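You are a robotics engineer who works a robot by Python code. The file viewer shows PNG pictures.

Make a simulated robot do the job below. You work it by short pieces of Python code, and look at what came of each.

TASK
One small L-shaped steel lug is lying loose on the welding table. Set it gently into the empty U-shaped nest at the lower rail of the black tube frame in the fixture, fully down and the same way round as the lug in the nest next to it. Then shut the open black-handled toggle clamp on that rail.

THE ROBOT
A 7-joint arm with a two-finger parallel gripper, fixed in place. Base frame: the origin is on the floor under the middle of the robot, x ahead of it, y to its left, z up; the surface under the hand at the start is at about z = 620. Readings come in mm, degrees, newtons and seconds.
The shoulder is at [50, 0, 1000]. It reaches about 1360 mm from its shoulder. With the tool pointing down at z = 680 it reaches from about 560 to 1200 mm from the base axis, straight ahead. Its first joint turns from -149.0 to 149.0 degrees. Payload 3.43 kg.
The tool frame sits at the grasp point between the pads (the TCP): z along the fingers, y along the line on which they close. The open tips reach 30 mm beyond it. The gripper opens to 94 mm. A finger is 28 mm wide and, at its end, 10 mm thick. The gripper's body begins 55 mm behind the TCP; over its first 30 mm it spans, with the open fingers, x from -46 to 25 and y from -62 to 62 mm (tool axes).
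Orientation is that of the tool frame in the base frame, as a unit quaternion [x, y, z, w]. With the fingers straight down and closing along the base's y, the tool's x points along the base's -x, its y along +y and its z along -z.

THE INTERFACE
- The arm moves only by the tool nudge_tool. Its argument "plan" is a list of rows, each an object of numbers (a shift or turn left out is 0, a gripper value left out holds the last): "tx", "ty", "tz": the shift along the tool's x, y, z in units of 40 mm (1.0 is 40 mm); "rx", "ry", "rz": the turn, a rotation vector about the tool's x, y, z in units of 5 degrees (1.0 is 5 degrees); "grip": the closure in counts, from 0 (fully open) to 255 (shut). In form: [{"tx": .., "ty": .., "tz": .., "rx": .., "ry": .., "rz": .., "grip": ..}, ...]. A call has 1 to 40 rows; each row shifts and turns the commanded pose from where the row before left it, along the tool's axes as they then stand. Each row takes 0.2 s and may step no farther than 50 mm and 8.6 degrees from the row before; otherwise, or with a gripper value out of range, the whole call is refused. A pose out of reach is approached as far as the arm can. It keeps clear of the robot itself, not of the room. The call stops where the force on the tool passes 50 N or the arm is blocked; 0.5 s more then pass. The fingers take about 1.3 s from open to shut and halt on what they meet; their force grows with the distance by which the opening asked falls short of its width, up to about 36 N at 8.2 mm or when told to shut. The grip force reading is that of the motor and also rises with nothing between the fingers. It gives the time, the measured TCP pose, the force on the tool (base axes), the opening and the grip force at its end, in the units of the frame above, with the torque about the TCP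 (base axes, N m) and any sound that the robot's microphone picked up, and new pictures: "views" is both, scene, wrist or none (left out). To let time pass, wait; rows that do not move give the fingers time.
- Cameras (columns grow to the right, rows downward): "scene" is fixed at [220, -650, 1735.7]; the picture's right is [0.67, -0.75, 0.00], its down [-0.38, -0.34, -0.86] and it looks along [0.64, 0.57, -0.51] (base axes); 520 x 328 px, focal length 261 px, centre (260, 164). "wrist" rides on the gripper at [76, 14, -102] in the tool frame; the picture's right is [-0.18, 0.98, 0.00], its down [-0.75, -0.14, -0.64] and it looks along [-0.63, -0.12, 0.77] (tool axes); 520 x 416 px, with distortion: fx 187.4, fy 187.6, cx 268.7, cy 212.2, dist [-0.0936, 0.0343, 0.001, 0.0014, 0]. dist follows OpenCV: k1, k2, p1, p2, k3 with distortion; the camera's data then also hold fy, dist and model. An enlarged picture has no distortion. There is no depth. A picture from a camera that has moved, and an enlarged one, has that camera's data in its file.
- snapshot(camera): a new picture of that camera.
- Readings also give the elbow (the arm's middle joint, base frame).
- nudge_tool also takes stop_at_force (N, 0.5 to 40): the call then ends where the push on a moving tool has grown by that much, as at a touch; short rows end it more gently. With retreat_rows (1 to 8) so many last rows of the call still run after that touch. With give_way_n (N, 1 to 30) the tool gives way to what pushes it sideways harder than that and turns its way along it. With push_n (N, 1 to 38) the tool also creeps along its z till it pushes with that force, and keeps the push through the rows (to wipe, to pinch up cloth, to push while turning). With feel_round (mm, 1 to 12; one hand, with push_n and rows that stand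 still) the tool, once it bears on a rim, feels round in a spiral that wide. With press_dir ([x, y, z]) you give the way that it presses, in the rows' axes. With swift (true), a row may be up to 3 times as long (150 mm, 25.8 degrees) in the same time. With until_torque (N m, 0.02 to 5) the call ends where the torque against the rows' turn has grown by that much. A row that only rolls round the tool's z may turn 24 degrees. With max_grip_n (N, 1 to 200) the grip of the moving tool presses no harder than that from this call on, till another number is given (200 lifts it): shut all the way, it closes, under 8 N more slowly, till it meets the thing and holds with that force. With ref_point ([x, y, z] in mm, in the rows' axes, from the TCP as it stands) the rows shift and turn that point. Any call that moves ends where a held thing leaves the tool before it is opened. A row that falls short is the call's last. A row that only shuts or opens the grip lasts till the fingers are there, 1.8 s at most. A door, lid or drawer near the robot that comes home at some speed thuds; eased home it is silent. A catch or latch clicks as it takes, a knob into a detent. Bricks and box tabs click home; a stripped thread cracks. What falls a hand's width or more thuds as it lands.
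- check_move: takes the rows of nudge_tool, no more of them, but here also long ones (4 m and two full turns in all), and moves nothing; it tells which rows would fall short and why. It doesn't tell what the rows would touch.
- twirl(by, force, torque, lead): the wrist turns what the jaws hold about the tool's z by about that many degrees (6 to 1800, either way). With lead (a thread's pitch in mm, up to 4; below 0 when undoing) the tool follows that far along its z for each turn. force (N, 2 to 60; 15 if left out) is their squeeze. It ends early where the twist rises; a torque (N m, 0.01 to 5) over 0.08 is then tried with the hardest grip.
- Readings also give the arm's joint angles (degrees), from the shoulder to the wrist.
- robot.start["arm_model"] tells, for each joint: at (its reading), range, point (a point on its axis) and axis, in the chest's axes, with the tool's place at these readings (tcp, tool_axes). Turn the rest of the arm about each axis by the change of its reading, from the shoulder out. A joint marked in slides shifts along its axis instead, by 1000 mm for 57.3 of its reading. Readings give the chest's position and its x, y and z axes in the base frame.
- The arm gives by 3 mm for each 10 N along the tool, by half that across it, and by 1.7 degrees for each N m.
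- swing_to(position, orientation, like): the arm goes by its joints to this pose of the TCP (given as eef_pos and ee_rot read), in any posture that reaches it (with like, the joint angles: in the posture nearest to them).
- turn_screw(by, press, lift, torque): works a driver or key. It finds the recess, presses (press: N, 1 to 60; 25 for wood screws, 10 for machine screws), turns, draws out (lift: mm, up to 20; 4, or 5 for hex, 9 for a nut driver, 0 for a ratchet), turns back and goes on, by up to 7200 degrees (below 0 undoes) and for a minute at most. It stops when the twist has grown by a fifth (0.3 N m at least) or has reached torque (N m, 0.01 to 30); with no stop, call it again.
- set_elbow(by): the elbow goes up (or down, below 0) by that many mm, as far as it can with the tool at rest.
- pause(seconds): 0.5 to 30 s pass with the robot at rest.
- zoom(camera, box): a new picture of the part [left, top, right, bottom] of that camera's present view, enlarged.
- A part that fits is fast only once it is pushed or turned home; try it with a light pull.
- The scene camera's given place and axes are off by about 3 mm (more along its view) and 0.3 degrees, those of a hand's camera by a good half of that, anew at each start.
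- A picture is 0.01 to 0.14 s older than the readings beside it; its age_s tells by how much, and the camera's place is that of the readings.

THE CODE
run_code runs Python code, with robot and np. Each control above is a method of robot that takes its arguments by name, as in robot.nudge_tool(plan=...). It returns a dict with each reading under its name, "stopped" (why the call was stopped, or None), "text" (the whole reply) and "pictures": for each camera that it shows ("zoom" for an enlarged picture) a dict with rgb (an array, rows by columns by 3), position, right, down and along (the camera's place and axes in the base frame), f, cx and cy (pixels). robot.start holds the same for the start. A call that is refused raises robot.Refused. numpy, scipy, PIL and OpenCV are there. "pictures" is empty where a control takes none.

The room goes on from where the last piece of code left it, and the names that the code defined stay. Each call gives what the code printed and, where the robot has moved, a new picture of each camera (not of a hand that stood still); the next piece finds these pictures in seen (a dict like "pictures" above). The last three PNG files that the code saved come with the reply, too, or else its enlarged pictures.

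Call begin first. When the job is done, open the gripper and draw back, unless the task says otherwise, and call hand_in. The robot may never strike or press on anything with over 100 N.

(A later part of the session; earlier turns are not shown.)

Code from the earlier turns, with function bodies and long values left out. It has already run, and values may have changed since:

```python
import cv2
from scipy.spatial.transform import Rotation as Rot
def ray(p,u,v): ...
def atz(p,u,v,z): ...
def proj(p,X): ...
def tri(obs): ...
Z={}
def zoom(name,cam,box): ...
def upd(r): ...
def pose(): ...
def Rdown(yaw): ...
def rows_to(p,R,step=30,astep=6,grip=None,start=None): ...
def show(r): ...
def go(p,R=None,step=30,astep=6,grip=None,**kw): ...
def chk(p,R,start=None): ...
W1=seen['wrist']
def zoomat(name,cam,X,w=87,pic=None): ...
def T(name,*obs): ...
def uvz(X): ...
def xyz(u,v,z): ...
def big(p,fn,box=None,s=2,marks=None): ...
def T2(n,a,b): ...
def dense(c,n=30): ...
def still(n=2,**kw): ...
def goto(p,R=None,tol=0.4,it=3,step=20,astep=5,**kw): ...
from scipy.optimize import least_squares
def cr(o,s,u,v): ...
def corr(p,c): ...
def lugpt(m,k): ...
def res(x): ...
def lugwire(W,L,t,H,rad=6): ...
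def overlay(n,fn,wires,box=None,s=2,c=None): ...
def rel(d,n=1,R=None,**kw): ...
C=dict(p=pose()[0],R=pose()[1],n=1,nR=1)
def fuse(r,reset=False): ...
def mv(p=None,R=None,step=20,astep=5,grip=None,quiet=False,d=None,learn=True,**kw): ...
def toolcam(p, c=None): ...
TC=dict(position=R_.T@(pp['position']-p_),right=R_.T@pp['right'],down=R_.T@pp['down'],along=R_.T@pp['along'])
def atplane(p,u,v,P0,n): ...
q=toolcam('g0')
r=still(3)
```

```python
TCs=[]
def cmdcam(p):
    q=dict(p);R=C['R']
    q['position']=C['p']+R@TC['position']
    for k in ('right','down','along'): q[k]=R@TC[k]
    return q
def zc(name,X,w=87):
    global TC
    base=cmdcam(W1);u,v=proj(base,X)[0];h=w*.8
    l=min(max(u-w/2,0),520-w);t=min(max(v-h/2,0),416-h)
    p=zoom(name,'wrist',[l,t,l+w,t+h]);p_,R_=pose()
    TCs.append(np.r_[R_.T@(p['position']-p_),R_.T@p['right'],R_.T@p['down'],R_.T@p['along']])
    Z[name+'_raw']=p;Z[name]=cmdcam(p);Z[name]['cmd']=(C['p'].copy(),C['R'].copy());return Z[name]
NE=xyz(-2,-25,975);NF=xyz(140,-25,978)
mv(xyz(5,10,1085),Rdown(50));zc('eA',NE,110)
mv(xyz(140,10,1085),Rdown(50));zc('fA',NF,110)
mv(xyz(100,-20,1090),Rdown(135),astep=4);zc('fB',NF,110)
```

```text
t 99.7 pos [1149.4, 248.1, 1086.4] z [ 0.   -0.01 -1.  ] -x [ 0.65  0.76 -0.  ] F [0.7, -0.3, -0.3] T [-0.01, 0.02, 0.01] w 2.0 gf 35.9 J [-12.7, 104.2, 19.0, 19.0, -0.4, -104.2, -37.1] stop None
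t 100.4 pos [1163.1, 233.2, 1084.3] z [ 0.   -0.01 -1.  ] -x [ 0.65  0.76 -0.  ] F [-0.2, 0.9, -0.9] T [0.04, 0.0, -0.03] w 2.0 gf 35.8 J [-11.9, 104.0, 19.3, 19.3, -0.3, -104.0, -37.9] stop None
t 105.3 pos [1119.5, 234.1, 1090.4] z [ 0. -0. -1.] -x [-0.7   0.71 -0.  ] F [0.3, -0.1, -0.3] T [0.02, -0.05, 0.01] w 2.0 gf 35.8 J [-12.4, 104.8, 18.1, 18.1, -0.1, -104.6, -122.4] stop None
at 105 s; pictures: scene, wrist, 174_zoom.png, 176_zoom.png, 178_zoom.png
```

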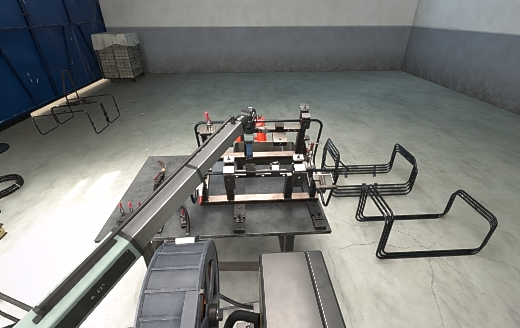

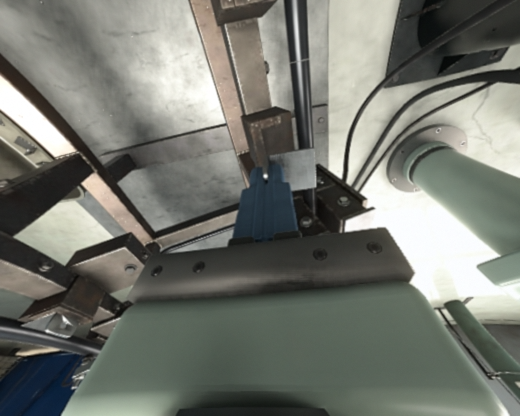

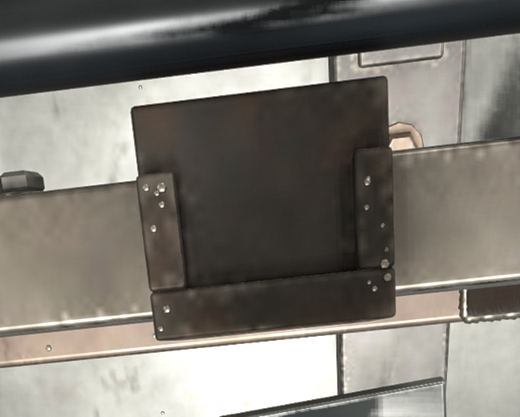

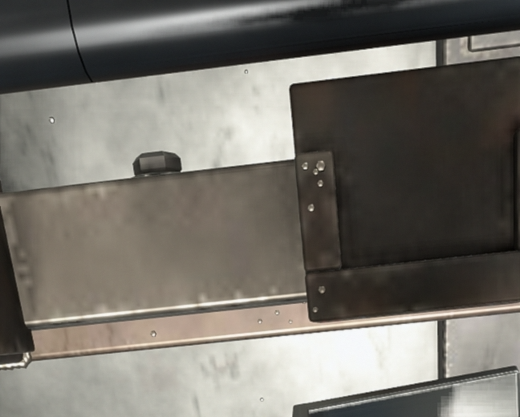

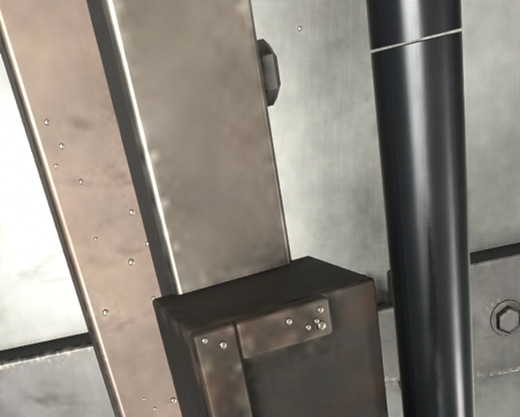

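```python
def relock(n=6):
    # re-estimate the commanded pose from readings after tiny moves up and down along the tool
    C['p'],C['R']=pose();C['n']=1;C['nR']=1
    for i in range(n):
        mv(d=C['R']@[0,0,-2 if i%2==0 else 2],quiet=True)
    print('C',C['p'],uvz(C['p']),(-C['R'][:,0]).round(4),C['R'][:,2].round(4))
_mv=mv
def mv(p=None,R=None,**kw):
    learn=kw.pop('learn',True)
    r=_mv(p,R,learn=False,**kw)
    if not r['stopped']:
        q,Rq=pose()
        if np.linalg.norm(q-C['p'])>4.5 or np.degrees(Rot.from_matrix(Rq.T@C['R']).magnitude())>1.5:
            print('!! OFF',q,C['p'],r['text'][-300:]);C['p'],C['R']=q,Rq;C['n']=1;C['nR']=1
        elif learn: fuse(r)
    return r
relock(8)
mv(xyz(-20,-15,1100),Rdown(135));zc('eB',NE,100)
mv(xyz(0,-40,1085),Rdown(95));zc('eC',NE,110)
mv(xyz(0,5,1085),Rdown(50));zc('eA',NE,110)
```

```text
C [1119.2   234.24 1090.16] [  -5.68  -20.9  1090.16] [-0.7   0.71 -0.  ] [ 0. -0. -1.]
t 111.8 pos [1112.8, 251.7, 1099.0] z [-0.  0. -1.] -x [-0.71  0.71  0.  ] F [0.0, -0.1, -0.6] T [0.0, -0.01, 0.02] w 2.0 gf 36.3 J [-13.2, 105.3, 18.1, 18.1, 0.3, -105.3, -121.7] stop None
t 114.1 pos [1110.3, 218.1, 1083.6] z [-0.  0. -1.] -x [-0.08  1.    0.  ] F [0.7, -0.3, -0.6] T [-0.01, 0.04, 0.02] w 2.0 gf 36.0 J [-11.6, 104.7, 17.7, 17.7, 0.2, -104.8, -83.2] stop None
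t 116.4 pos [1142.5, 248.9, 1084.5] z [ 0.  0. -1.] -x [0.65 0.76 0.  ] F [-0.3, 0.4, -1.3] T [0.0, -0.02, -0.01] w 2.0 gf 35.7 J [-12.8, 104.2, 18.8, 18.8, 0.0, -104.1, -36.9] stop None
at 116 s; pictures: scene, wrist, 189_zoom.png, 191_zoom.png, 193_zoom.png
```

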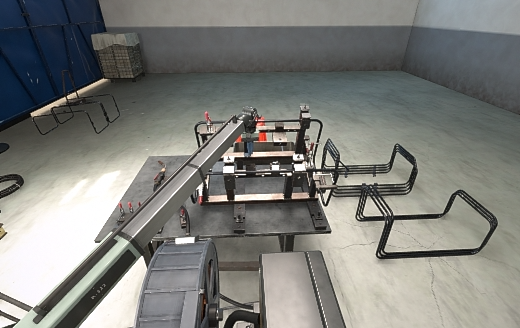

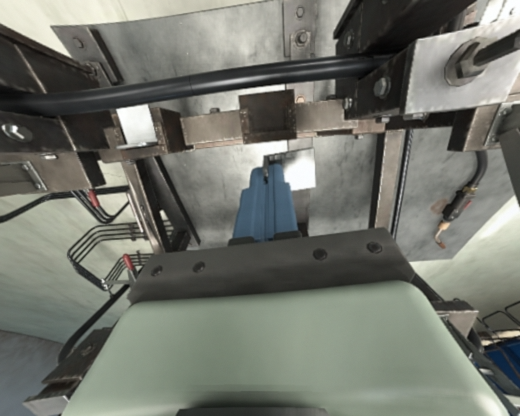

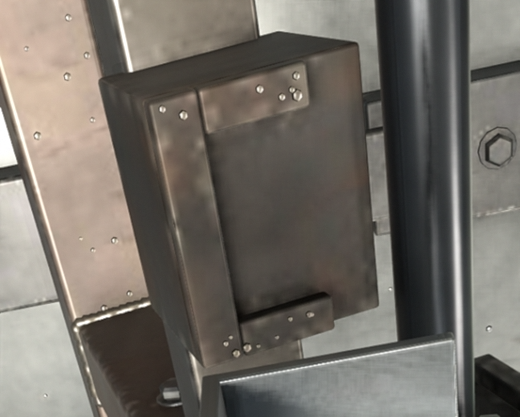

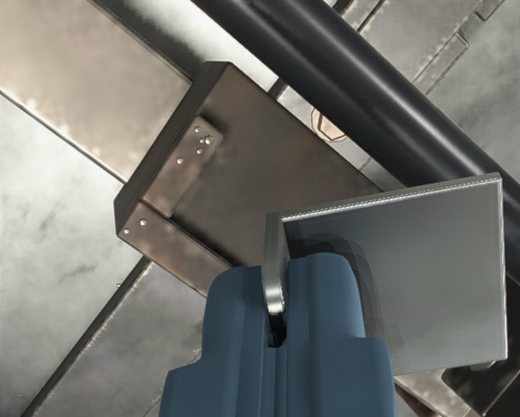

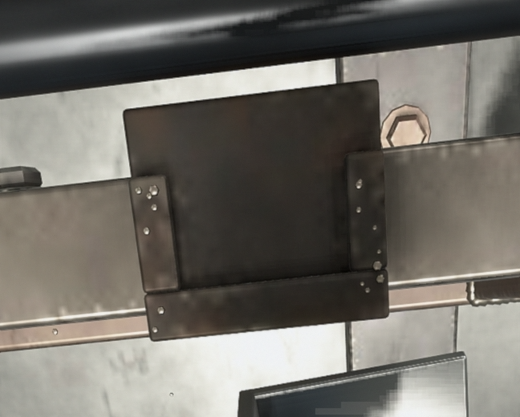

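```python
zc('fA',NF,100)
mv(xyz(-10,-25,1100),Rdown(120),astep=4)
mv(xyz(-12,-50,1105),Rdown(172),astep=4);zc('eD',NE,100)
big('eA','a.png',[90,60,420,360],3);big('eB','b.png',[90,20,400,390],3);big('eD','c.png',None,2)
```

```text
t 120.5 pos [1113.6, 233.8, 1098.2] z [ 0.  0. -1.] -x [-0.5   0.87 -0.  ] F [-0.1, -0.2, -0.7] T [0.0, -0.01, 0.03] w 2.0 gf 36.3 J [-12.4, 105.3, 18.0, 18.0, 0.1, -105.2, -107.3] stop None
t 123.8 pos [1094.2, 217.9, 1104.5] z [ 0.  0. -1.] -x [-0.99  0.14  0.  ] F [1.1, 0.9, -0.5] T [0.0, -0.01, -0.02] w 2.0 gf 36.0 J [-11.7, 105.9, 17.4, 17.4, 0.3, -105.8, -160.1] stop None
at 124 s; pictures: scene, wrist, a.png, b.png, c.png
```

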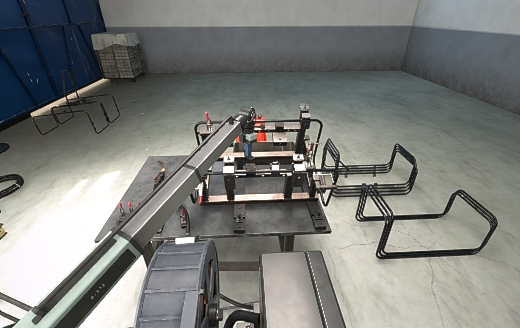

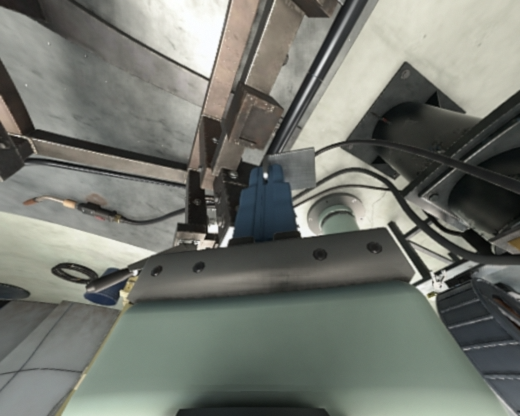

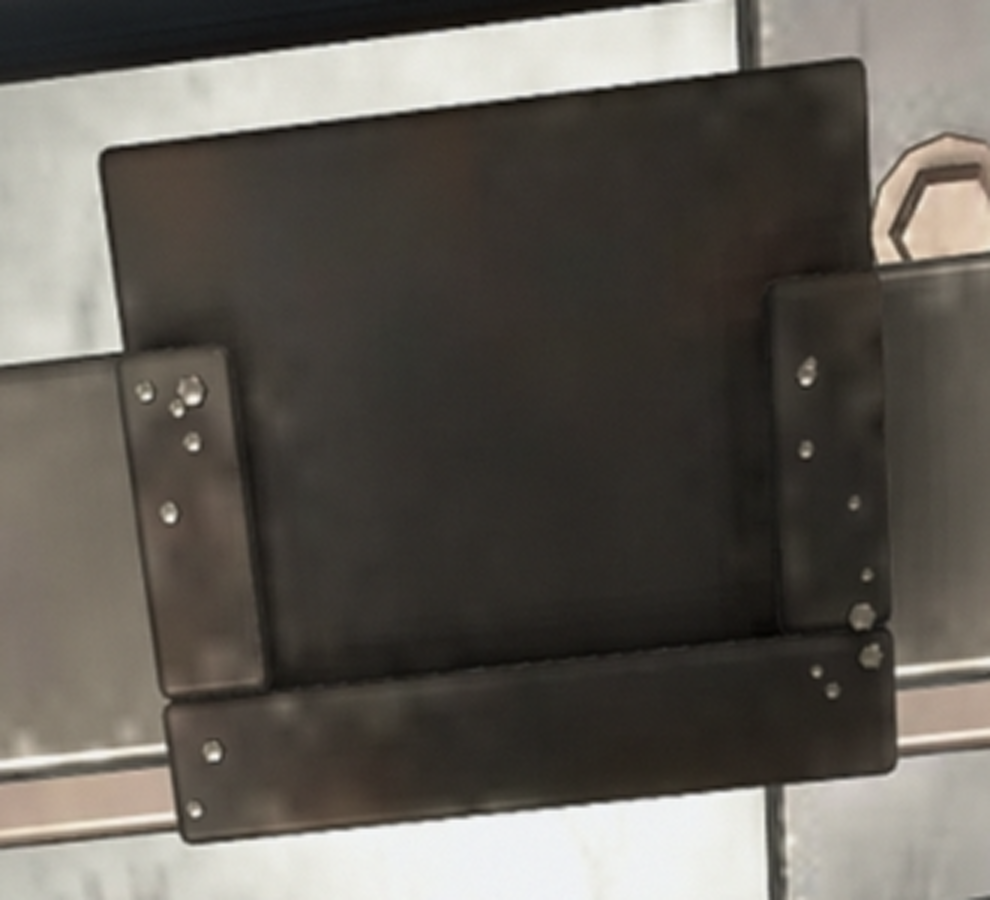

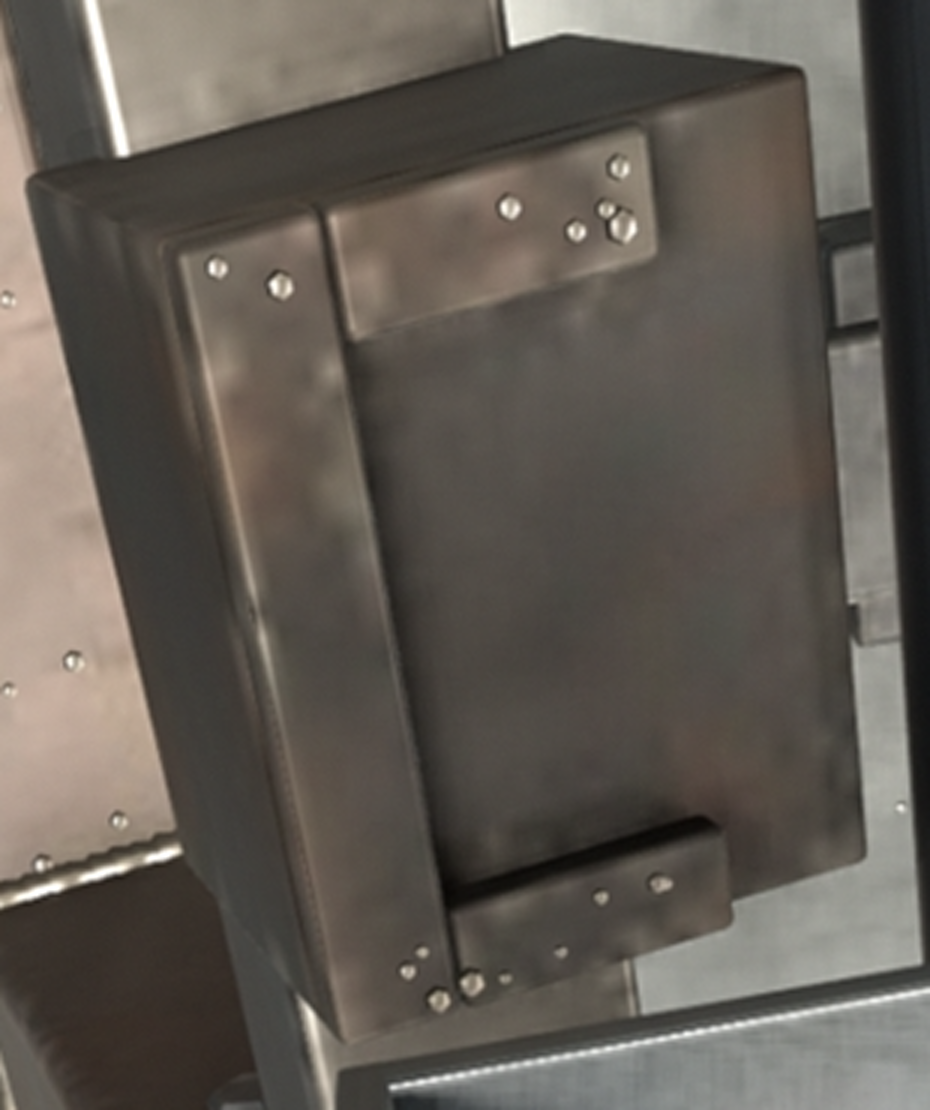

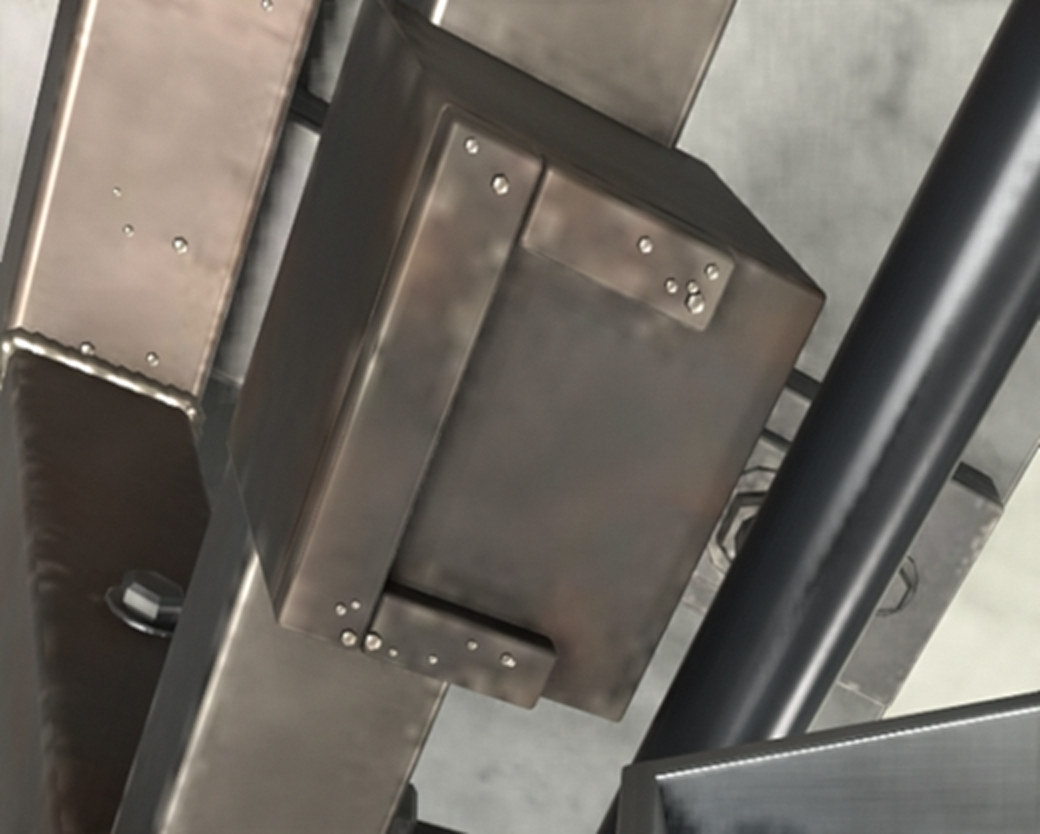

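```python
tm=np.mean(TCs,0);print(tm,np.std(TCs,0))
Rm=np.stack([tm[3:6],tm[6:9],tm[9:12]],1);Rm=Rot.from_matrix(Rm).as_matrix()
TC=dict(position=tm[:3],right=Rm[:,0],down=Rm[:,1],along=Rm[:,2])
def recam(n):
    p_,R_=Z[n]['cmd'];Z[n]['position']=p_+R_@TC['position']
    for k in ('right','down','along'): Z[n][k]=R_@TC[k]
for n in ('eA','eB','eC','eD','fA'): recam(n)
raw={'eA':((90,60),3,dict(A1=(146,392),A2=(191,391),A3=(178,408),A4=(192,442),A5=(169,513),A6=(213,751),A7=(195,810),B1=(807,375),B2=(806,450),B3=(854,503),B4=(867,575),B5=(862,617),B6=(871,656),B7=(817,672),B8=(833,691),Fp=(99,150),Fm=(863,57),pfi=(229,345),pbi=(270,692),pfo=(117,354),mfi=(770,281),mbi=(783,634),mfo=(881,268),Kp=(183,845),Km=(897,772))),
'eB':((90,20),3,dict(A1=(619,166),A2=(623,227),A3=(607,209),A4=(576,231),A5=(510,207),A6=(281,286),A7=(218,267),B1=(659,884),B2=(601,897),B3=(561,952),B4=(505,978),B5=(472,983),B6=(439,999),B7=(422,952),B8=(408,971),Fp=(805,68),Fm=(866,859),pfi=(659,257),pbi=(350,341),pfo=(647,122),mfi=(724,826),mfo=(734,923),mfib=(708,815),mbib=(443,890),mbi=(452,908),Kp=(178,250),Km=(343,1044))),
'eD':((0,0),2,dict(A1=(712,271),A2=(695,302),A3=(693,287),A4=(672,286),A5=(645,245),A6=(500,183),A7=(472,146),B1=(507,660),B2=(472,646),B3=(433,660),B4=(393,653),B5=(373,642),B6=(348,637),B7=(356,605),B8=(341,609),Fp=(826,294),Fm=(620,722),pfi=(705,331),pbi=(521,244),pfo=(737,258),mfi=(557,651),mfo=(535,711),mfib=(553,638),mbib=(390,578),Km=(279,625),Kp=(452,117))),
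'eC':((0,0),1,dict(A1=(197,128),A2=(209,139),A4=(199,152),A5=(180,160),A6=(143,222),A7=(127,231),Fp=(231,62)))}
beads=['A%d'%i for i in range(1,8)]+['B%d'%i for i in range(1,9)]
def nestR(yaw,tilt,roll): return (Rot.from_euler('z',yaw,degrees=True)*Rot.from_euler('y',tilt,degrees=True)*Rot.from_euler('x',roll,degrees=True)).as_matrix()
def nloc(k,g,bd):
    Wo,Wi,Lf,Ls,Tb,h=g
    if k in beads: i=beads.index(k);return np.array([bd[2*i],bd[2*i+1],h+.25])
    return np.array({'Fp':(Lf,Wo,0),'Fm':(Lf,-Wo,0),'pfi':(Ls,Wi,h),'pbi':(0,Wi,h),'pfo':(Ls,Wo,h),'mfi':(Ls,-Wi,h),'mbi':(0,-Wi,h),'mfo':(Ls,-Wo,h),'Kp':(-Tb,Wo,h),'Km':(-Tb,-Wo,h),'mfib':(Ls,-Wi,0),'mbib':(0,-Wi,0)}[k],float)
views=list(raw)
def res(x,roll_sig=3):
    c=x[:6];P=x[6:9];Rn=nestR(*x[9:12]);g=x[12:18];bd=x[18:48];dv=x[48:].reshape(-1,6);out=[]
    for j,n in enumerate(views):
        o,s,obs=raw[n];p=corr(n,c+dv[j])
        for k,uv in obs.items():
            out+=list((proj(p,P+Rn@nloc(k,g,bd))[0]-cr(o,s,*uv))/(0.5 if k in beads else 1.5))
    q=toolcam('f_shut',c)
    out+=[atplane(q,239.5,139.5,[14,0,0],np.array([1.,0,0]))[1]/0.3]
    out+=list(c[:3]/1.2)+list(c[3:]/0.15)+list((dv/[.3,.3,.3,.04,.04,.04]).ravel())+[x[11]/roll_sig]
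    return np.array(out)
x0=np.r_[np.zeros(6),xyz(-2,-13,978),225,16,0,28,20,36,24,9,5,np.zeros(30),np.zeros(24)]
s=least_squares(res,x0);sd=np.sqrt(np.diag(np.linalg.pinv(s.jac.T@s.jac)))
print('cam',s.x[:6],sd[:6]);print('nest',s.x[6:12],sd[6:12],uvz(s.x[6:9]));print('dims',s.x[12:18],sd[12:18]);print(np.sqrt(np.mean(s.fun**2)),s.x[48:].reshape(-1,6))
NX=s.x.copy()
big('fA','a.png',None,2)
```

```text
[  76.9    14.63 -101.54   -0.19    0.98   -0.     -0.75   -0.14   -0.64   -0.63   -0.12    0.77] [1.   0.97 0.72 0.   0.   0.   0.   0.   0.   0.   0.   0.  ]
cam [-0.98  0.89  0.75 -0.09 -0.05 -0.06] [0.41 0.91 1.01 0.13 0.13 0.13]
nest [1126.62  234.84  989.5   225.15   17.74    0.33] [0.25 0.3  2.15 0.19 0.4  0.26] [ -0.86 -15.23 989.5 ]
dims [27.19 19.4  35.81 22.37 10.57  4.21] [0.24 0.19 0.36 0.25 0.2  0.36]
0.6925074746998586 [[-0.46 -0.47 -0.02  0.03 -0.03 -0.  ]
 [-0.32  0.74  0.   -0.05  0.01 -0.04]
 [ 0.15 -0.3  -0.1   0.02 -0.01  0.03]
 [ 0.2   0.08  0.15 -0.01  0.01  0.01]]
at 124 s; pictures: a.png
```

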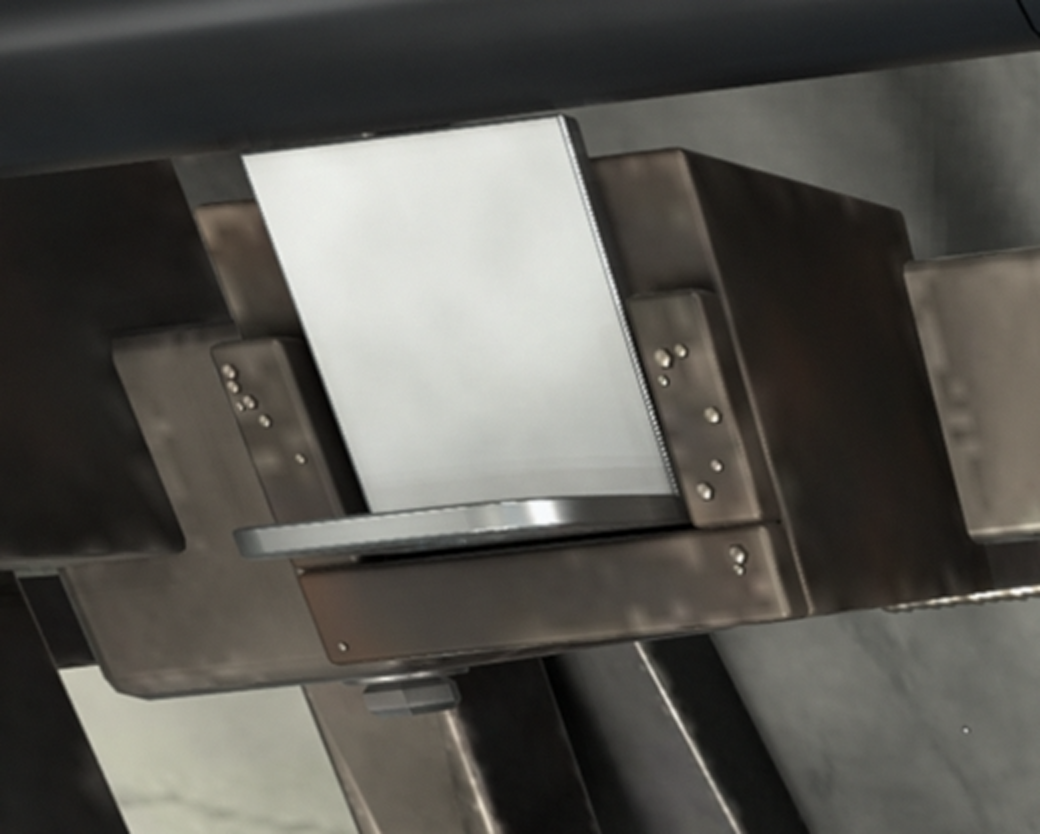

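```python
CC=NX[:6].copy();PN=NX[6:9].copy();RN=nestR(*NX[9:12]);dv=NX[48:].reshape(-1,6)
def tonest(p):
    q=dict(p);q['position']=RN.T@(p['position']-PN)
    for k in ('right','down','along'): q[k]=RN.T@p[k]
    return q
sil=[('eB',376,2),('eB',398,335),('eB',470,5),('eB',473,335),('eD',505,0),('eD',318.5,381),('eD',519,160),('eD',402,367),('eA',0,98),('eA',519,37),('eC',190,0),('eC',380,189),('eC',322,0),('eC',519,185)]
def rs(x):
    out=[]
    for n,u,v in sil:
        o,d=ray(tonest(corr(n,CC+dv[views.index(n)])),u,v)
        o=o[[0,2]];d=d[[0,2]];d/=np.linalg.norm(d);w=x[:2]-o
        out.append(abs(w[0]*d[1]-w[1]*d[0])-x[2])
    return out
s=least_squares(rs,[50,0,10]);print('tube a,z,r',s.x,s.fun);TUBE=s.x
q=tonest(corr('fA',CC+dv[0]));n_=np.array([0,0,1.])
for nm,u,v,h in (('lug c1',244,155,3),('lug c2',561,117,3),('Fp',196,207,0),('Fm',683,149,0),('mbi',696,527,4.2),('mfi',629,297,4.2),('pfi',277,338,4.2),('Kp',333,665,4.2),('Km',790,618,4.2),('top o',300,559,25),('top i',300,524,25),('top o',520,532,25),('top i',520,502,25)):
    print(nm,atplane(q,u/2-.25,v/2-.25,[0,0,h],n_))
q=toolcam('g2')
for zt in (39,40,41):
  print(zt,[atplane(q,u,v,[0,0,zt-h],n_) for u,v,h in ((463,126,3),(469,326,3),(218,171,3),(199,165,0),(461,119,0))])
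```

```text
tube a,z,r [48.13  4.18  9.18] [-0.27 -0.12  0.08 -0.26  0.34 -0.36 -0.3  -0.67 -1.04 -0.57 -1.17  3.23  0.62  0.49]
lug c1 [ 39.25 153.25   3.  ]
lug c2 [ 39.17 119.14   3.  ]
Fp [ 35.85 162.79   0.  ]
Fm [ 35.78 109.26   0.  ]
mbi [ -0.09 117.49   4.2 ]
mfi [ 22.46 117.1    4.2 ]
pfi [ 22.43 156.06   4.2 ]
Kp [-10.3  163.81   4.2 ]
Km [-10.32 110.07   4.2 ]
top o [  0.27 145.49  25.  ]
top i [  3.39 144.13  25.  ]
top o [  0.57 122.47  25.  ]
top i [  3.23 121.45  25.  ]
39 [array([17.67, 37.62, 36.  ]), array([-17.37,  37.66,  36.  ]), array([17.55,  0.98, 36.  ]), array([17.76, -1.98, 39.  ]), array([17.53, 37.88, 39.  ])]
40 [array([17.25, 37.8 , 37.  ]), array([-18.05,  37.83,  37.  ]), array([17.12,  0.89, 37.  ]), array([17.35, -2.09, 40.  ]), array([17.11, 38.06, 40.  ])]
41 [array([16.83, 37.97, 38.  ]), array([-18.72,  38.01,  38.  ]), array([16.7,  0.8, 38. ]), array([16.93, -2.2 , 41.  ]), array([16.7 , 38.23, 41.  ])]
at 124 s; pictures: none, as the robot has not moved
```

```python
CT=PN+RN@[22,0,0]
mv(xyz(-5,-30,1095),Rdown(110),astep=4)
mv(xyz(10,-75,1085),Rdown(35),astep=4);zc('eE',CT,110)
# tool aligned with the nest: tool x = +b, tool y = +a, tool z = -n
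RT=np.stack([RN[:,1],RN[:,0],-RN[:,2]],1);print(np.linalg.det(RT))
mv(xyz(10,-40,1090),Rdown(110),astep=4)
chk(PN+RN@[2,-20,110],RT)
mv(PN+RN@[12,-22,115],RT,astep=4);zc('eF',CT,120)
big('eE','a.png',None,2);big('eF','b.png',None,2)
```

```text
t 127.5 pos [1113.1, 226.8, 1094.0] z [ 0. -0. -1.] -x [-0.34  0.94 -0.  ] F [0.4, 0.2, -1.0] T [0.02, -0.02, -0.02] w 2.0 gf 35.9 J [-12.0, 105.2, 17.9, 17.9, 0.1, -105.2, -98.1] stop None
t 131.8 pos [1091.3, 185.4, 1082.9] z [ 0.  0. -1.] -x [0.82 0.58 0.  ] F [-0.6, -0.5, 0.0] T [0.0, 0.0, -0.01] w 2.0 gf 35.7 J [-10.1, 105.0, 17.0, 17.0, 0.2, -104.9, -25.0] stop None
0.9999999999999991
t 136.1 pos [1115.7, 208.4, 1091.1] z [-0.  0. -1.] -x [-0.34  0.94  0.  ] F [0.4, -0.1, 0.5] T [0.02, -0.02, 0.01] w 2.0 gf 36.2 J [-11.1, 105.0, 17.9, 17.9, 0.1, -105.2, -98.7] stop None
every row is in reach
t 138.2 pos [1077.9, 220.0, 1095.3] z [ 0.22  0.21 -0.95] -x [-0.71  0.7  -0.  ] F [-0.5, 1.1, -0.9] T [0.04, 0.03, 0.01] w 2.0 gf 35.9 J [-10.1, 105.9, 15.5, 15.5, 9.9, -91.2, -123.7] stop None
at 138 s; pictures: scene, wrist, a.png, b.png
```

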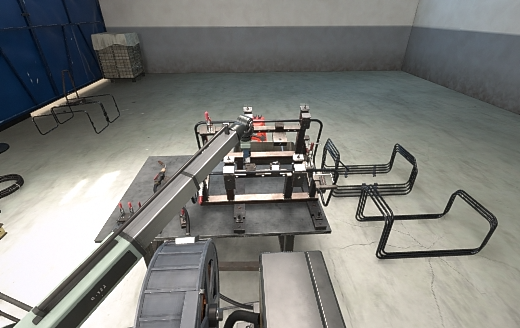

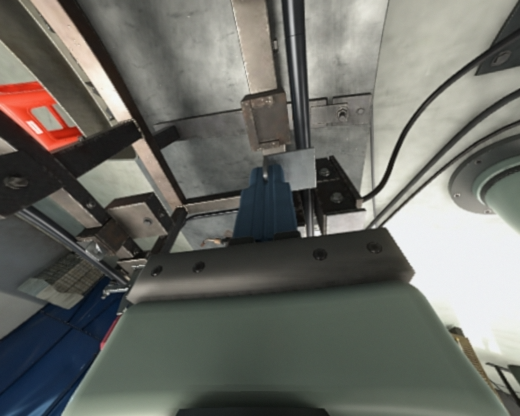

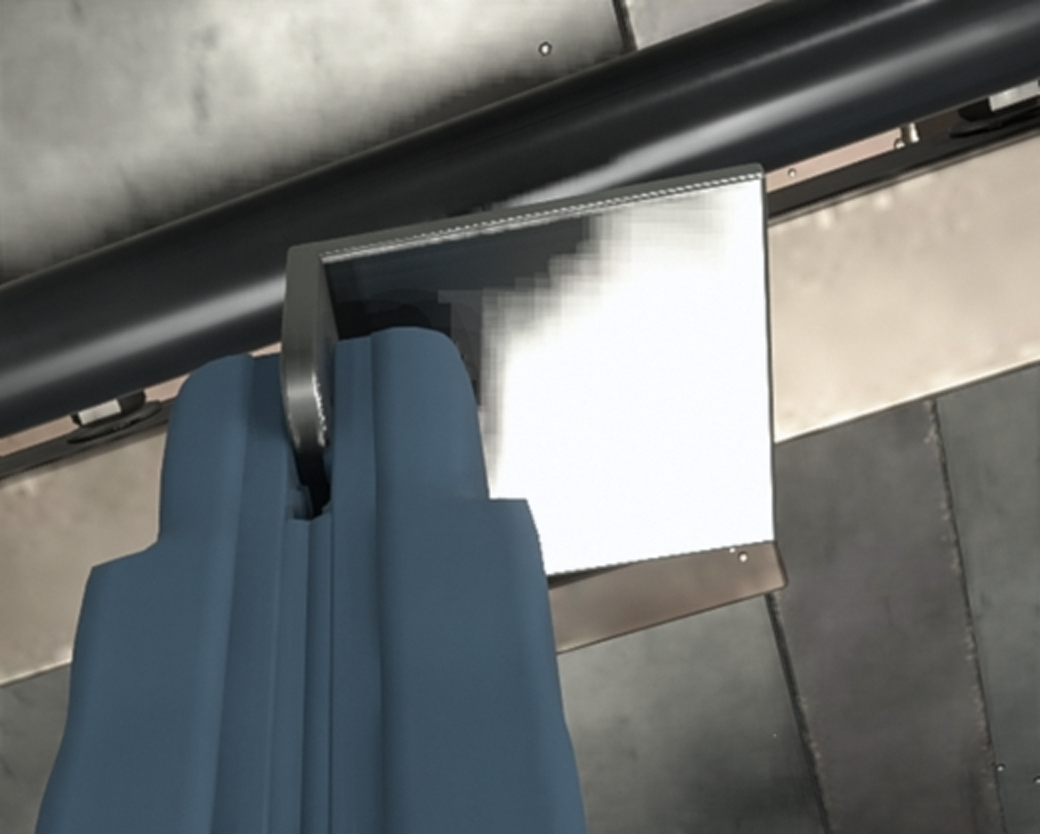

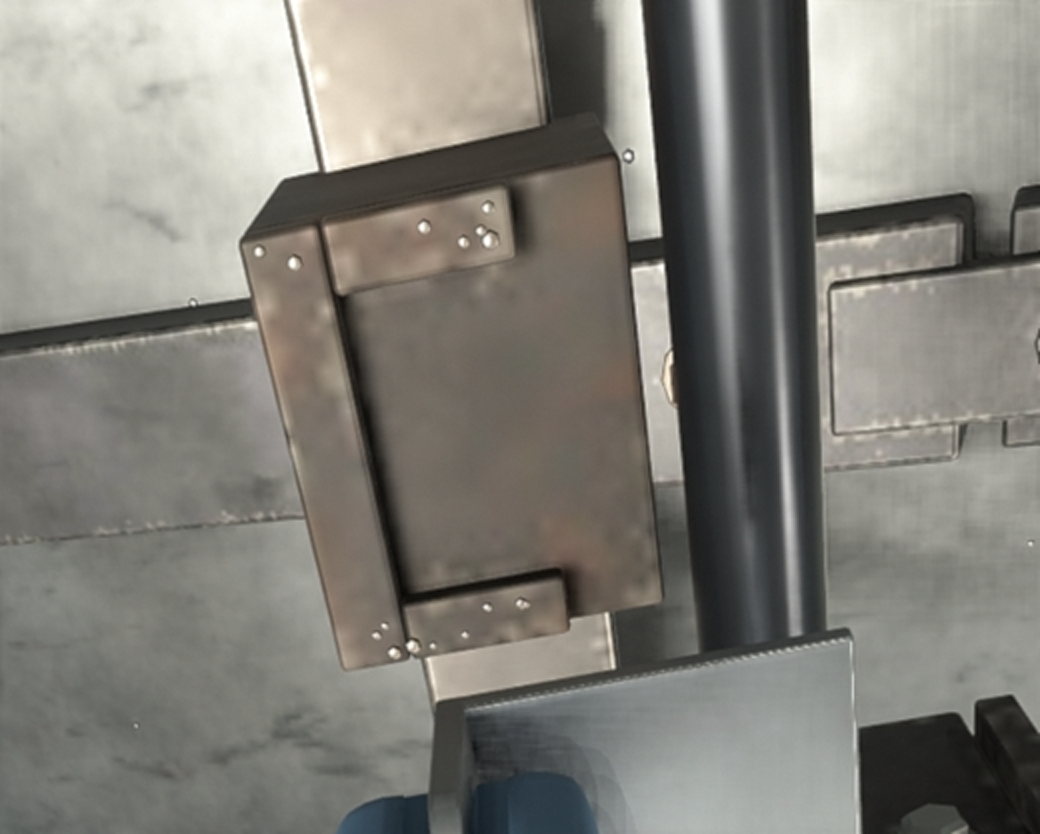

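```python
raw['eF']=((0,0),2,dict(A1=(488,207),A2=(490,240),A3=(481,231),A4=(464,242),A5=(425,227),A6=(295,263),A7=(260,252),B1=(523,603),B2=(488,607),B3=(465,635),B4=(433,647),B5=(414,646),B6=(394,653),B7=(385,626),B8=(376,635),Fp=(619,152),Fm=(664,601),pfi=(516,258),pbi=(338,297),pfo=(508,184),mfi=(564,575),mfo=(570,630),mfib=(561,568),Kp=(240,240),Km=(342,671)))
raw['eE']=((0,0),2,dict(B7=(732,550),B8=(743,557),Km=(788,586)))
views=list(raw)
def edge_sub(n,u,v,dirv,half=5):
    g=cv2.cvtColor(Z[n]['rgb'].astype(np.uint8),cv2.COLOR_RGB2GRAY).astype(np.float32)
    d=np.array(dirv,float);d/=np.linalg.norm(d);t=np.array([-d[1],d[0]])
    s=np.arange(-half,half+.01,.1);pr=0
    for k in (-2,-1,0,1,2):
        P=np.array([u,v])+s[:,None]*d+k*t
        pr=pr+cv2.remap(g,P[:,0].astype(np.float32)[None],P[:,1].astype(np.float32)[None],cv2.INTER_CUBIC,borderMode=cv2.BORDER_REPLICATE)[0]
    gr=np.abs(np.gradient(cv2.GaussianBlur(pr[None],(0,0),4)[0]));i=np.argmax(gr[3:-3])+3
    return np.array([u,v])+s[i]*d
sil0=[('eB',377,20,0),('eB',381,70,0),('eB',390,220,0),('eB',396,310,0),('eB',470,20,0),('eB',472,260,0),('eB',473,320,0),('eD',490,22,0),('eD',430,140,0),('eD',335,345,0),('eD',500,197,0),('eD',440,305,0),('eA',20,95,1),('eA',150,81,1),('eA',300,63,1),('eC',230,41,1),('eC',300,112,1),('eC',360,36,1),('eC',440,113,1),
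('eF',329,95,0),('eF',334,150,0),('eF',340,225,0),('eF',347,295,0),('eF',405,50,0),('eF',411,260,0),('eF',413,300,0),('eE',50,126,1),('eE',220,62,1),('eE',350,14,1),('eE',410,77,1),('eE',15,213,1),('eE',440,65,1)]
sil=[(n,*edge_sub(n,u,v,(0,1) if k else (1,0),6)) for n,u,v,k in sil0]
def res2(x):
    r1=res(x[:-3]);c=x[:6];P=x[6:9];Rn=nestR(*x[9:12]);dv=x[48:-3].reshape(-1,6);out=[]
    for n,u,v in sil:
        o,d=ray(corr(n,c+dv[views.index(n)]),u,v);o=Rn.T@(o-P);d=Rn.T@d
        o=o[[0,2]];d=d[[0,2]];d/=np.linalg.norm(d);w=x[-3:-1]-o
        out.append((abs(w[0]*d[1]-w[1]*d[0])-x[-1])/0.25)
    return np.r_[r1,out]
x0=np.r_[NX,np.zeros(12),TUBE]
s=least_squares(res2,x0,loss='soft_l1');sd=np.sqrt(np.diag(np.linalg.pinv(s.jac.T@s.jac)))
print('cam',s.x[:6],sd[:6]);print('nest',s.x[6:12],sd[6:12],uvz(s.x[6:9]));print('dims',s.x[12:18],sd[12:18]);print('tube',s.x[-3:],sd[-3:]);print(s.fun[-len(sil):]*.25);print(s.x[48:-3].reshape(-1,6))
NX2=s.x.copy()
```

```text
cam [-1.05 -0.08  0.87 -0.11  0.07 -0.04] [0.48 0.82 1.2  0.15 0.14 0.14]
nest [1126.58  234.6   987.26  224.94   17.87   -0.12] [0.34 0.42 1.45 0.19 0.41 0.23] [ -0.72 -15.43 987.26]
dims [27.33 19.52 36.27 22.63 10.52  4.49] [0.21 0.17 0.35 0.24 0.22 0.44]
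tube [49.98  0.97  9.2 ] [0.39 0.53 0.08]
[-0.01  0.01 -0.03  0.01  0.31 -0.06 -0.05 -0.04  0.08  0.01  0.14 -0.13 -0.05 -0.14 -0.18  0.21  3.54  0.06 -0.07 -0.05 -0.01  0.07  0.09  0.12
 -0.21 -0.2   0.02 -0.06  0.22 -0.02 -0.34 -0.  ]
[[-0.95 -0.75  0.22  0.01 -0.06  0.03]
 [-0.38  0.88  0.08 -0.03  0.   -0.04]
 [ 0.23 -0.12  0.05  0.01 -0.    0.04]
 [ 0.11 -0.18 -0.07  0.01  0.01  0.01]
 [-0.21  0.46 -0.44 -0.01  0.01 -0.05]
 [ 0.38  0.    0.06 -0.    0.02 -0.  ]]
at 138 s; pictures: none, as the robot has not moved
```

```python
CC=NX2[:6].copy();PN=NX2[6:9].copy();RN=nestR(224.97,17.9,0);G=NX2[12:18].copy();BD=NX2[18:48].copy();TUBE=NX2[-3:].copy()
RT=np.stack([RN[:,1],RN[:,0],-RN[:,2]],1)
def fitlug(n,obs,W=35,L=40,t=3,free=False):
    q=toolcam(n);R0=np.array([[0,1,0],[1,0,0],[0,0,-1.]])
    def f(x):
        Rr=Rot.from_rotvec(np.radians(x[3:6])).as_matrix()@R0;out=[]
        for k,uv in obs.items(): out+=list(proj(q,x[:3]+Rr@lugpt([0,0,0,0,W,L,t,25],k))[0]-uv)
        return np.r_[out,x[3:6]/0.4]
    s=least_squares(f,[0,-1.5,40,0,0,0]);return s.x,s.fun
print(fitlug('g2',dict(c1=(463,126),c2=(469,326),i1=(218,171),o1=(199,165),c1b=(461,119))))
mv(PN+RN@[2.5,0.3,62],RT,step=8,stop_at_force=4);still(2)
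zoom('p1','wrist',[225,115,335,203])
def nestwire(g=None):
    Wo,Wi,Lf,Ls,Tb,h=G
    return [np.array(w,float) for w in ([(0,Wi,h),(Ls,Wi,h),(Ls,Wo,h),(-Tb,Wo,h),(-Tb,-Wo,h),(Ls,-Wo,h),(Ls,-Wi,h),(0,-Wi,h),(0,Wi,h)],[(Ls,Wo,0),(Lf,Wo,0),(Lf,-Wo,0),(Ls,-Wo,0)])]
Z['p1c']=cmdcam(Z['p1'])
overlay('p1c','a.png',[w@RN.T+PN for w in nestwire()])
big('p1','b.png',None,2)
```

```text
(array([ 0.41, -1.75, 40.41, -0.07, -0.11,  0.09]), array([ 1.03,  0.51,  0.12, -0.5 , -0.24, -0.69, -0.11,  0.69, -0.8 , -0.06, -0.17, -0.28,  0.23]))
t 141.0 pos [1111.6, 220.5, 1045.4] z [ 0.22  0.21 -0.95] -x [-0.71  0.7  -0.  ] F [0.8, -0.6, -0.1] T [0.04, 0.03, 0.01] w 2.0 gf 35.7 J [-9.9, 102.9, 16.1, 16.1, 9.9, -88.2, -124.4] stop None
at 142 s; pictures: scene, wrist, a.png, b.png
```

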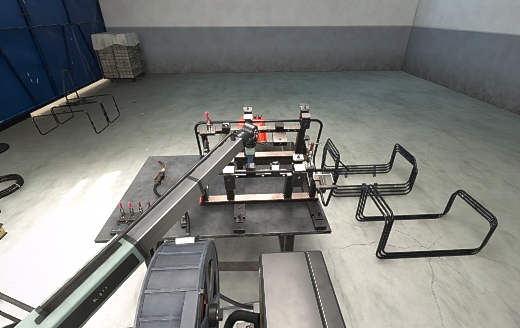

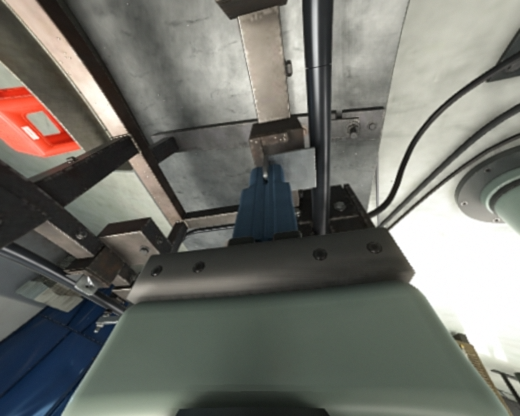

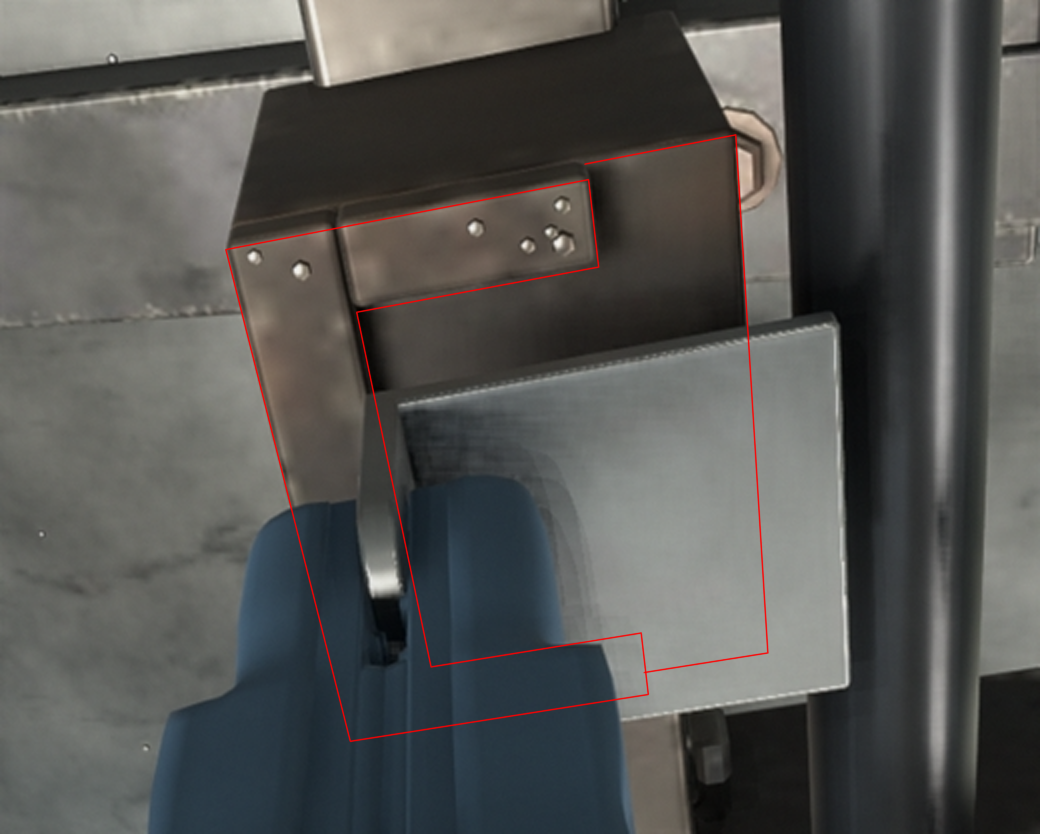

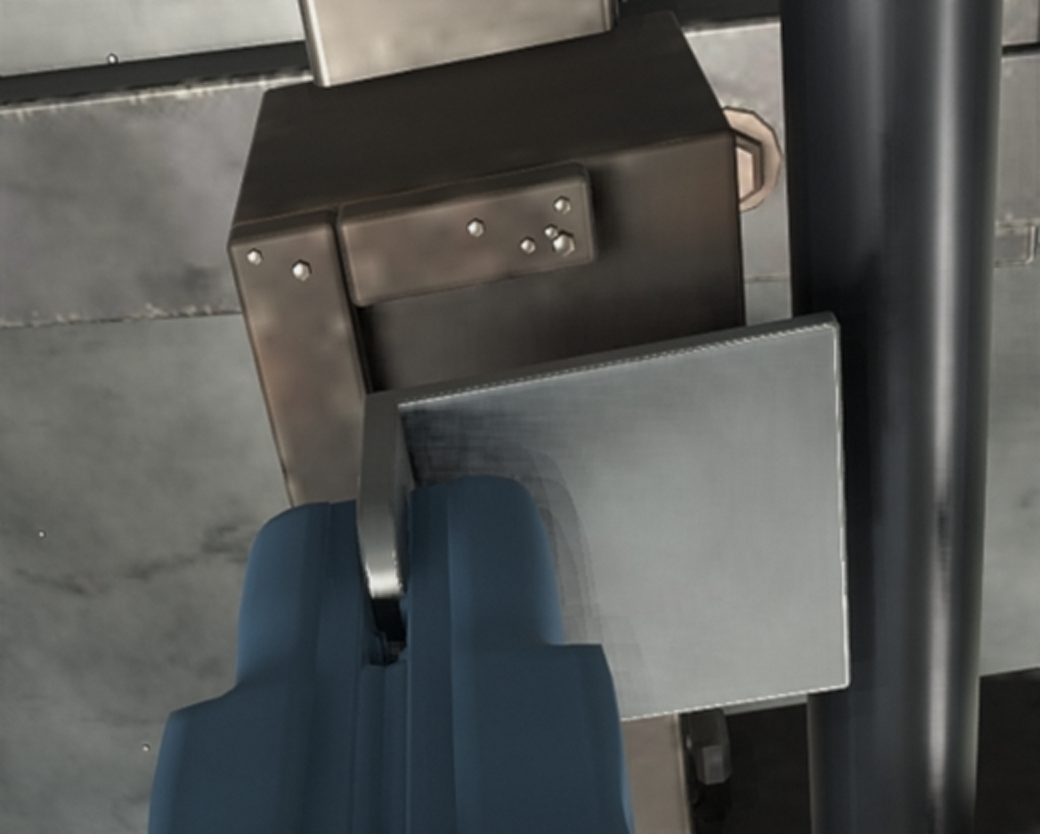

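```python
R0=np.array([[0,1,0],[1,0,0],[0,0,-1.]])
def fitnest(n,obs,s_=2,o=(0,0),zprior=None):
    q=toolcam(n);Pt0=C['R'].T@(PN-C['p']);Rt0=C['R'].T@RN
    def f(x):
        Rr=Rot.from_rotvec(np.radians(x[3:6])).as_matrix()@Rt0;out=[]
        for k,uv in obs.items(): out+=list((proj(q,x[:3]+Rr@nloc(k,G,BD))[0]-cr(o,s_,*uv))/(.5 if k in beads else 1.5))
        return np.r_[out,x[3:6]/0.3,(x[:3]-Pt0)/1.5]
    s=least_squares(f,np.r_[Pt0,0,0,0]);print('nest in tool',s.x,'expected',Pt0,'rms',np.sqrt(np.mean(s.fun**2)).round(2));return s.x
xn=fitnest('p1',dict(A1=(562,205),A2=(564,243),A3=(551,232),A4=(528,245),A5=(476,228),A6=(302,270),A7=(254,257),Fp=(735,131),pfi=(595,261),pbi=(356,306),Kp=(228,246)))
c2=lambda u,v:cr((0,0),2,u,v)
xl,f_=fitlug('p1',dict(c1=c2(839,324),c2=c2(850,686),i1=c2(399,405),o1=c2(367,394),c1b=c2(835,311)));print('lug',xl,f_)
print('lug - nest (b,a,-n)',xl[:3]-xn[:3])
```

```text
nest in tool [-0.29 -2.59 63.24 -0.1   0.01  0.19] expected [-0.23 -2.46 61.97] rms 0.49
lug [ 0.39 -1.58 41.21 -0.11 -0.27  0.11] [ 1.05  0.6   0.12 -1.2   0.05 -0.68 -0.88  0.74 -0.37  0.4  -0.27 -0.68  0.29]
lug - nest (b,a,-n) [  0.68   1.02 -22.03]
at 142 s; pictures: none, as the robot has not moved
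```

```python
mv(d=RN@[-0.1,-0.6,-14],step=2,stop_at_force=3,learn=False);show(still(3))
zoom('p2','wrist',[235,125,325,197])
big('p2','b.png',None,2)
```

```text
t 143.4 pos [1113.6, 222.3, 1033.1] z [ 0.22  0.21 -0.95] -x [-0.71  0.7  -0.  ] F [-0.3, 0.3, -0.2] T [0.02, 0.01, 0.03] w 2.0 gf 36.2 J [-10.0, 102.2, 16.0, 16.0, 9.9, -87.5, -124.4] stop None
t 144.1 pos [1113.6, 222.3, 1033.4] z [ 0.22  0.21 -0.95] -x [-0.71  0.7  -0.  ] F [0.2, -0.6, -1.5] T [0.0, 0.02, 0.01] w 2.0 gf 35.5 J [-10.0, 102.2, 16.0, 16.0, 9.9, -87.5, -124.4] stop None
at 144 s; pictures: scene, wrist, b.png
```

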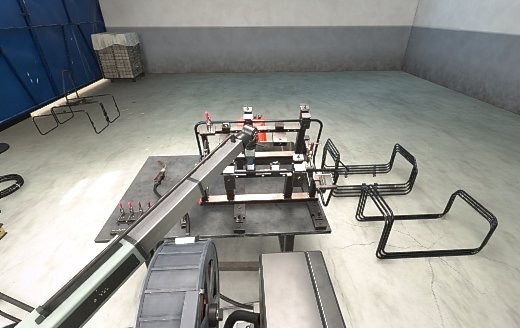

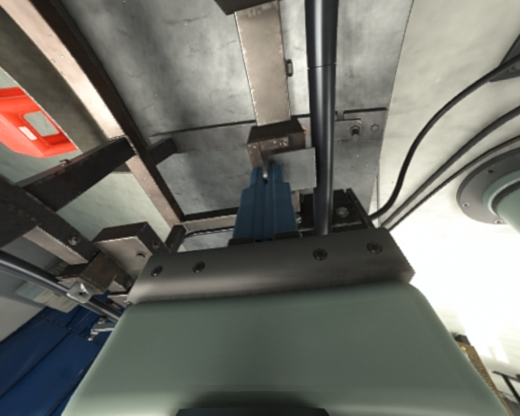

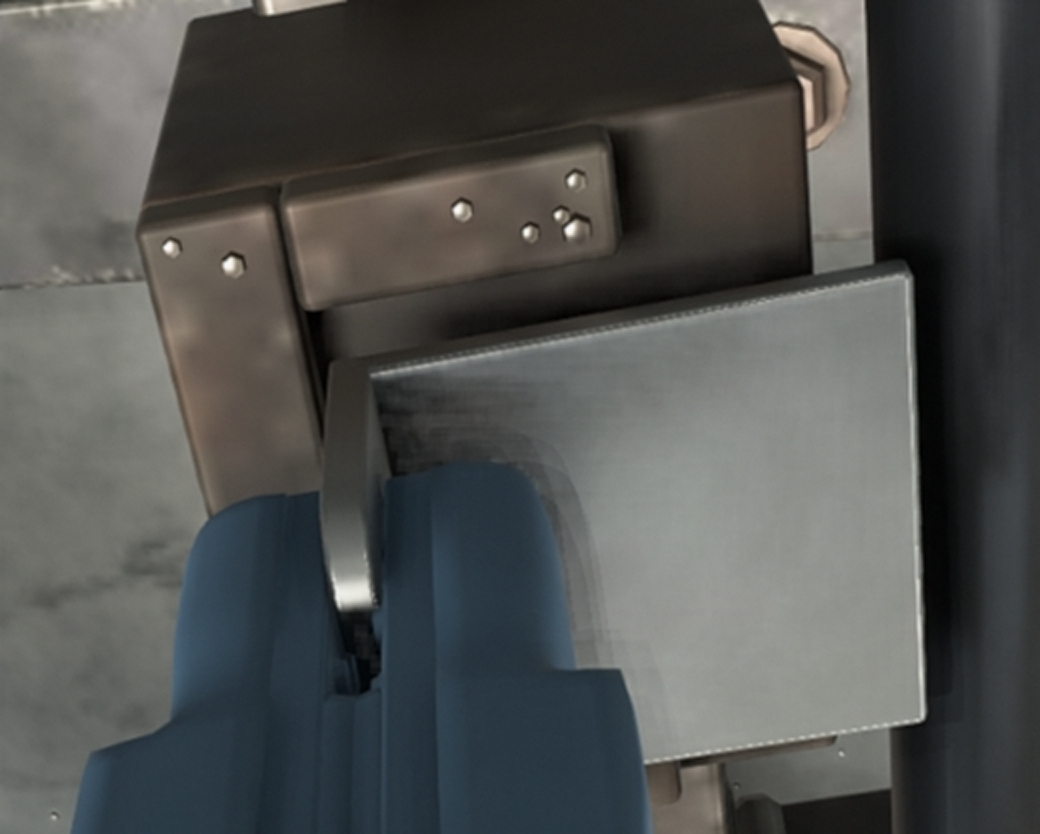

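```python
xn=fitnest('p2',dict(A1=(575,180),A2=(577,230),A3=(561,215),A4=(530,233),A5=(462,210),A6=(233,265),A7=(172,247),Fp=(802,85),pfi=(621,252),pbi=(304,313),Kp=(137,232)))
xl,f_=fitlug('p2',dict(c1=c2(913,277),c2=c2(927,720),i1=c2(370,376),o1=c2(330,362),c1b=c2(907,259)));print('lug',xl,f_)
off=xl[:3]-xn[:3];print('lug - nest (b,a,-n)',off)
print(RN.T@(C['p']-PN))
```

```text
nest in tool [ 0.26 -3.18 50.76 -0.15 -0.04  0.22] expected [ 0.37 -2.35 47.97] rms 0.61
lug [ 0.44 -1.64 40.86 -0.15 -0.23  0.04] [ 0.95 -0.01 -0.13 -0.89  0.1  -0.92 -0.73  1.04 -0.25  0.69 -0.36 -0.57  0.1 ]
lug - nest (b,a,-n) [ 0.17  1.53 -9.9 ]
[ 2.33 -0.38 47.97]
at 144 s; pictures: none, as the robot has not moved
```

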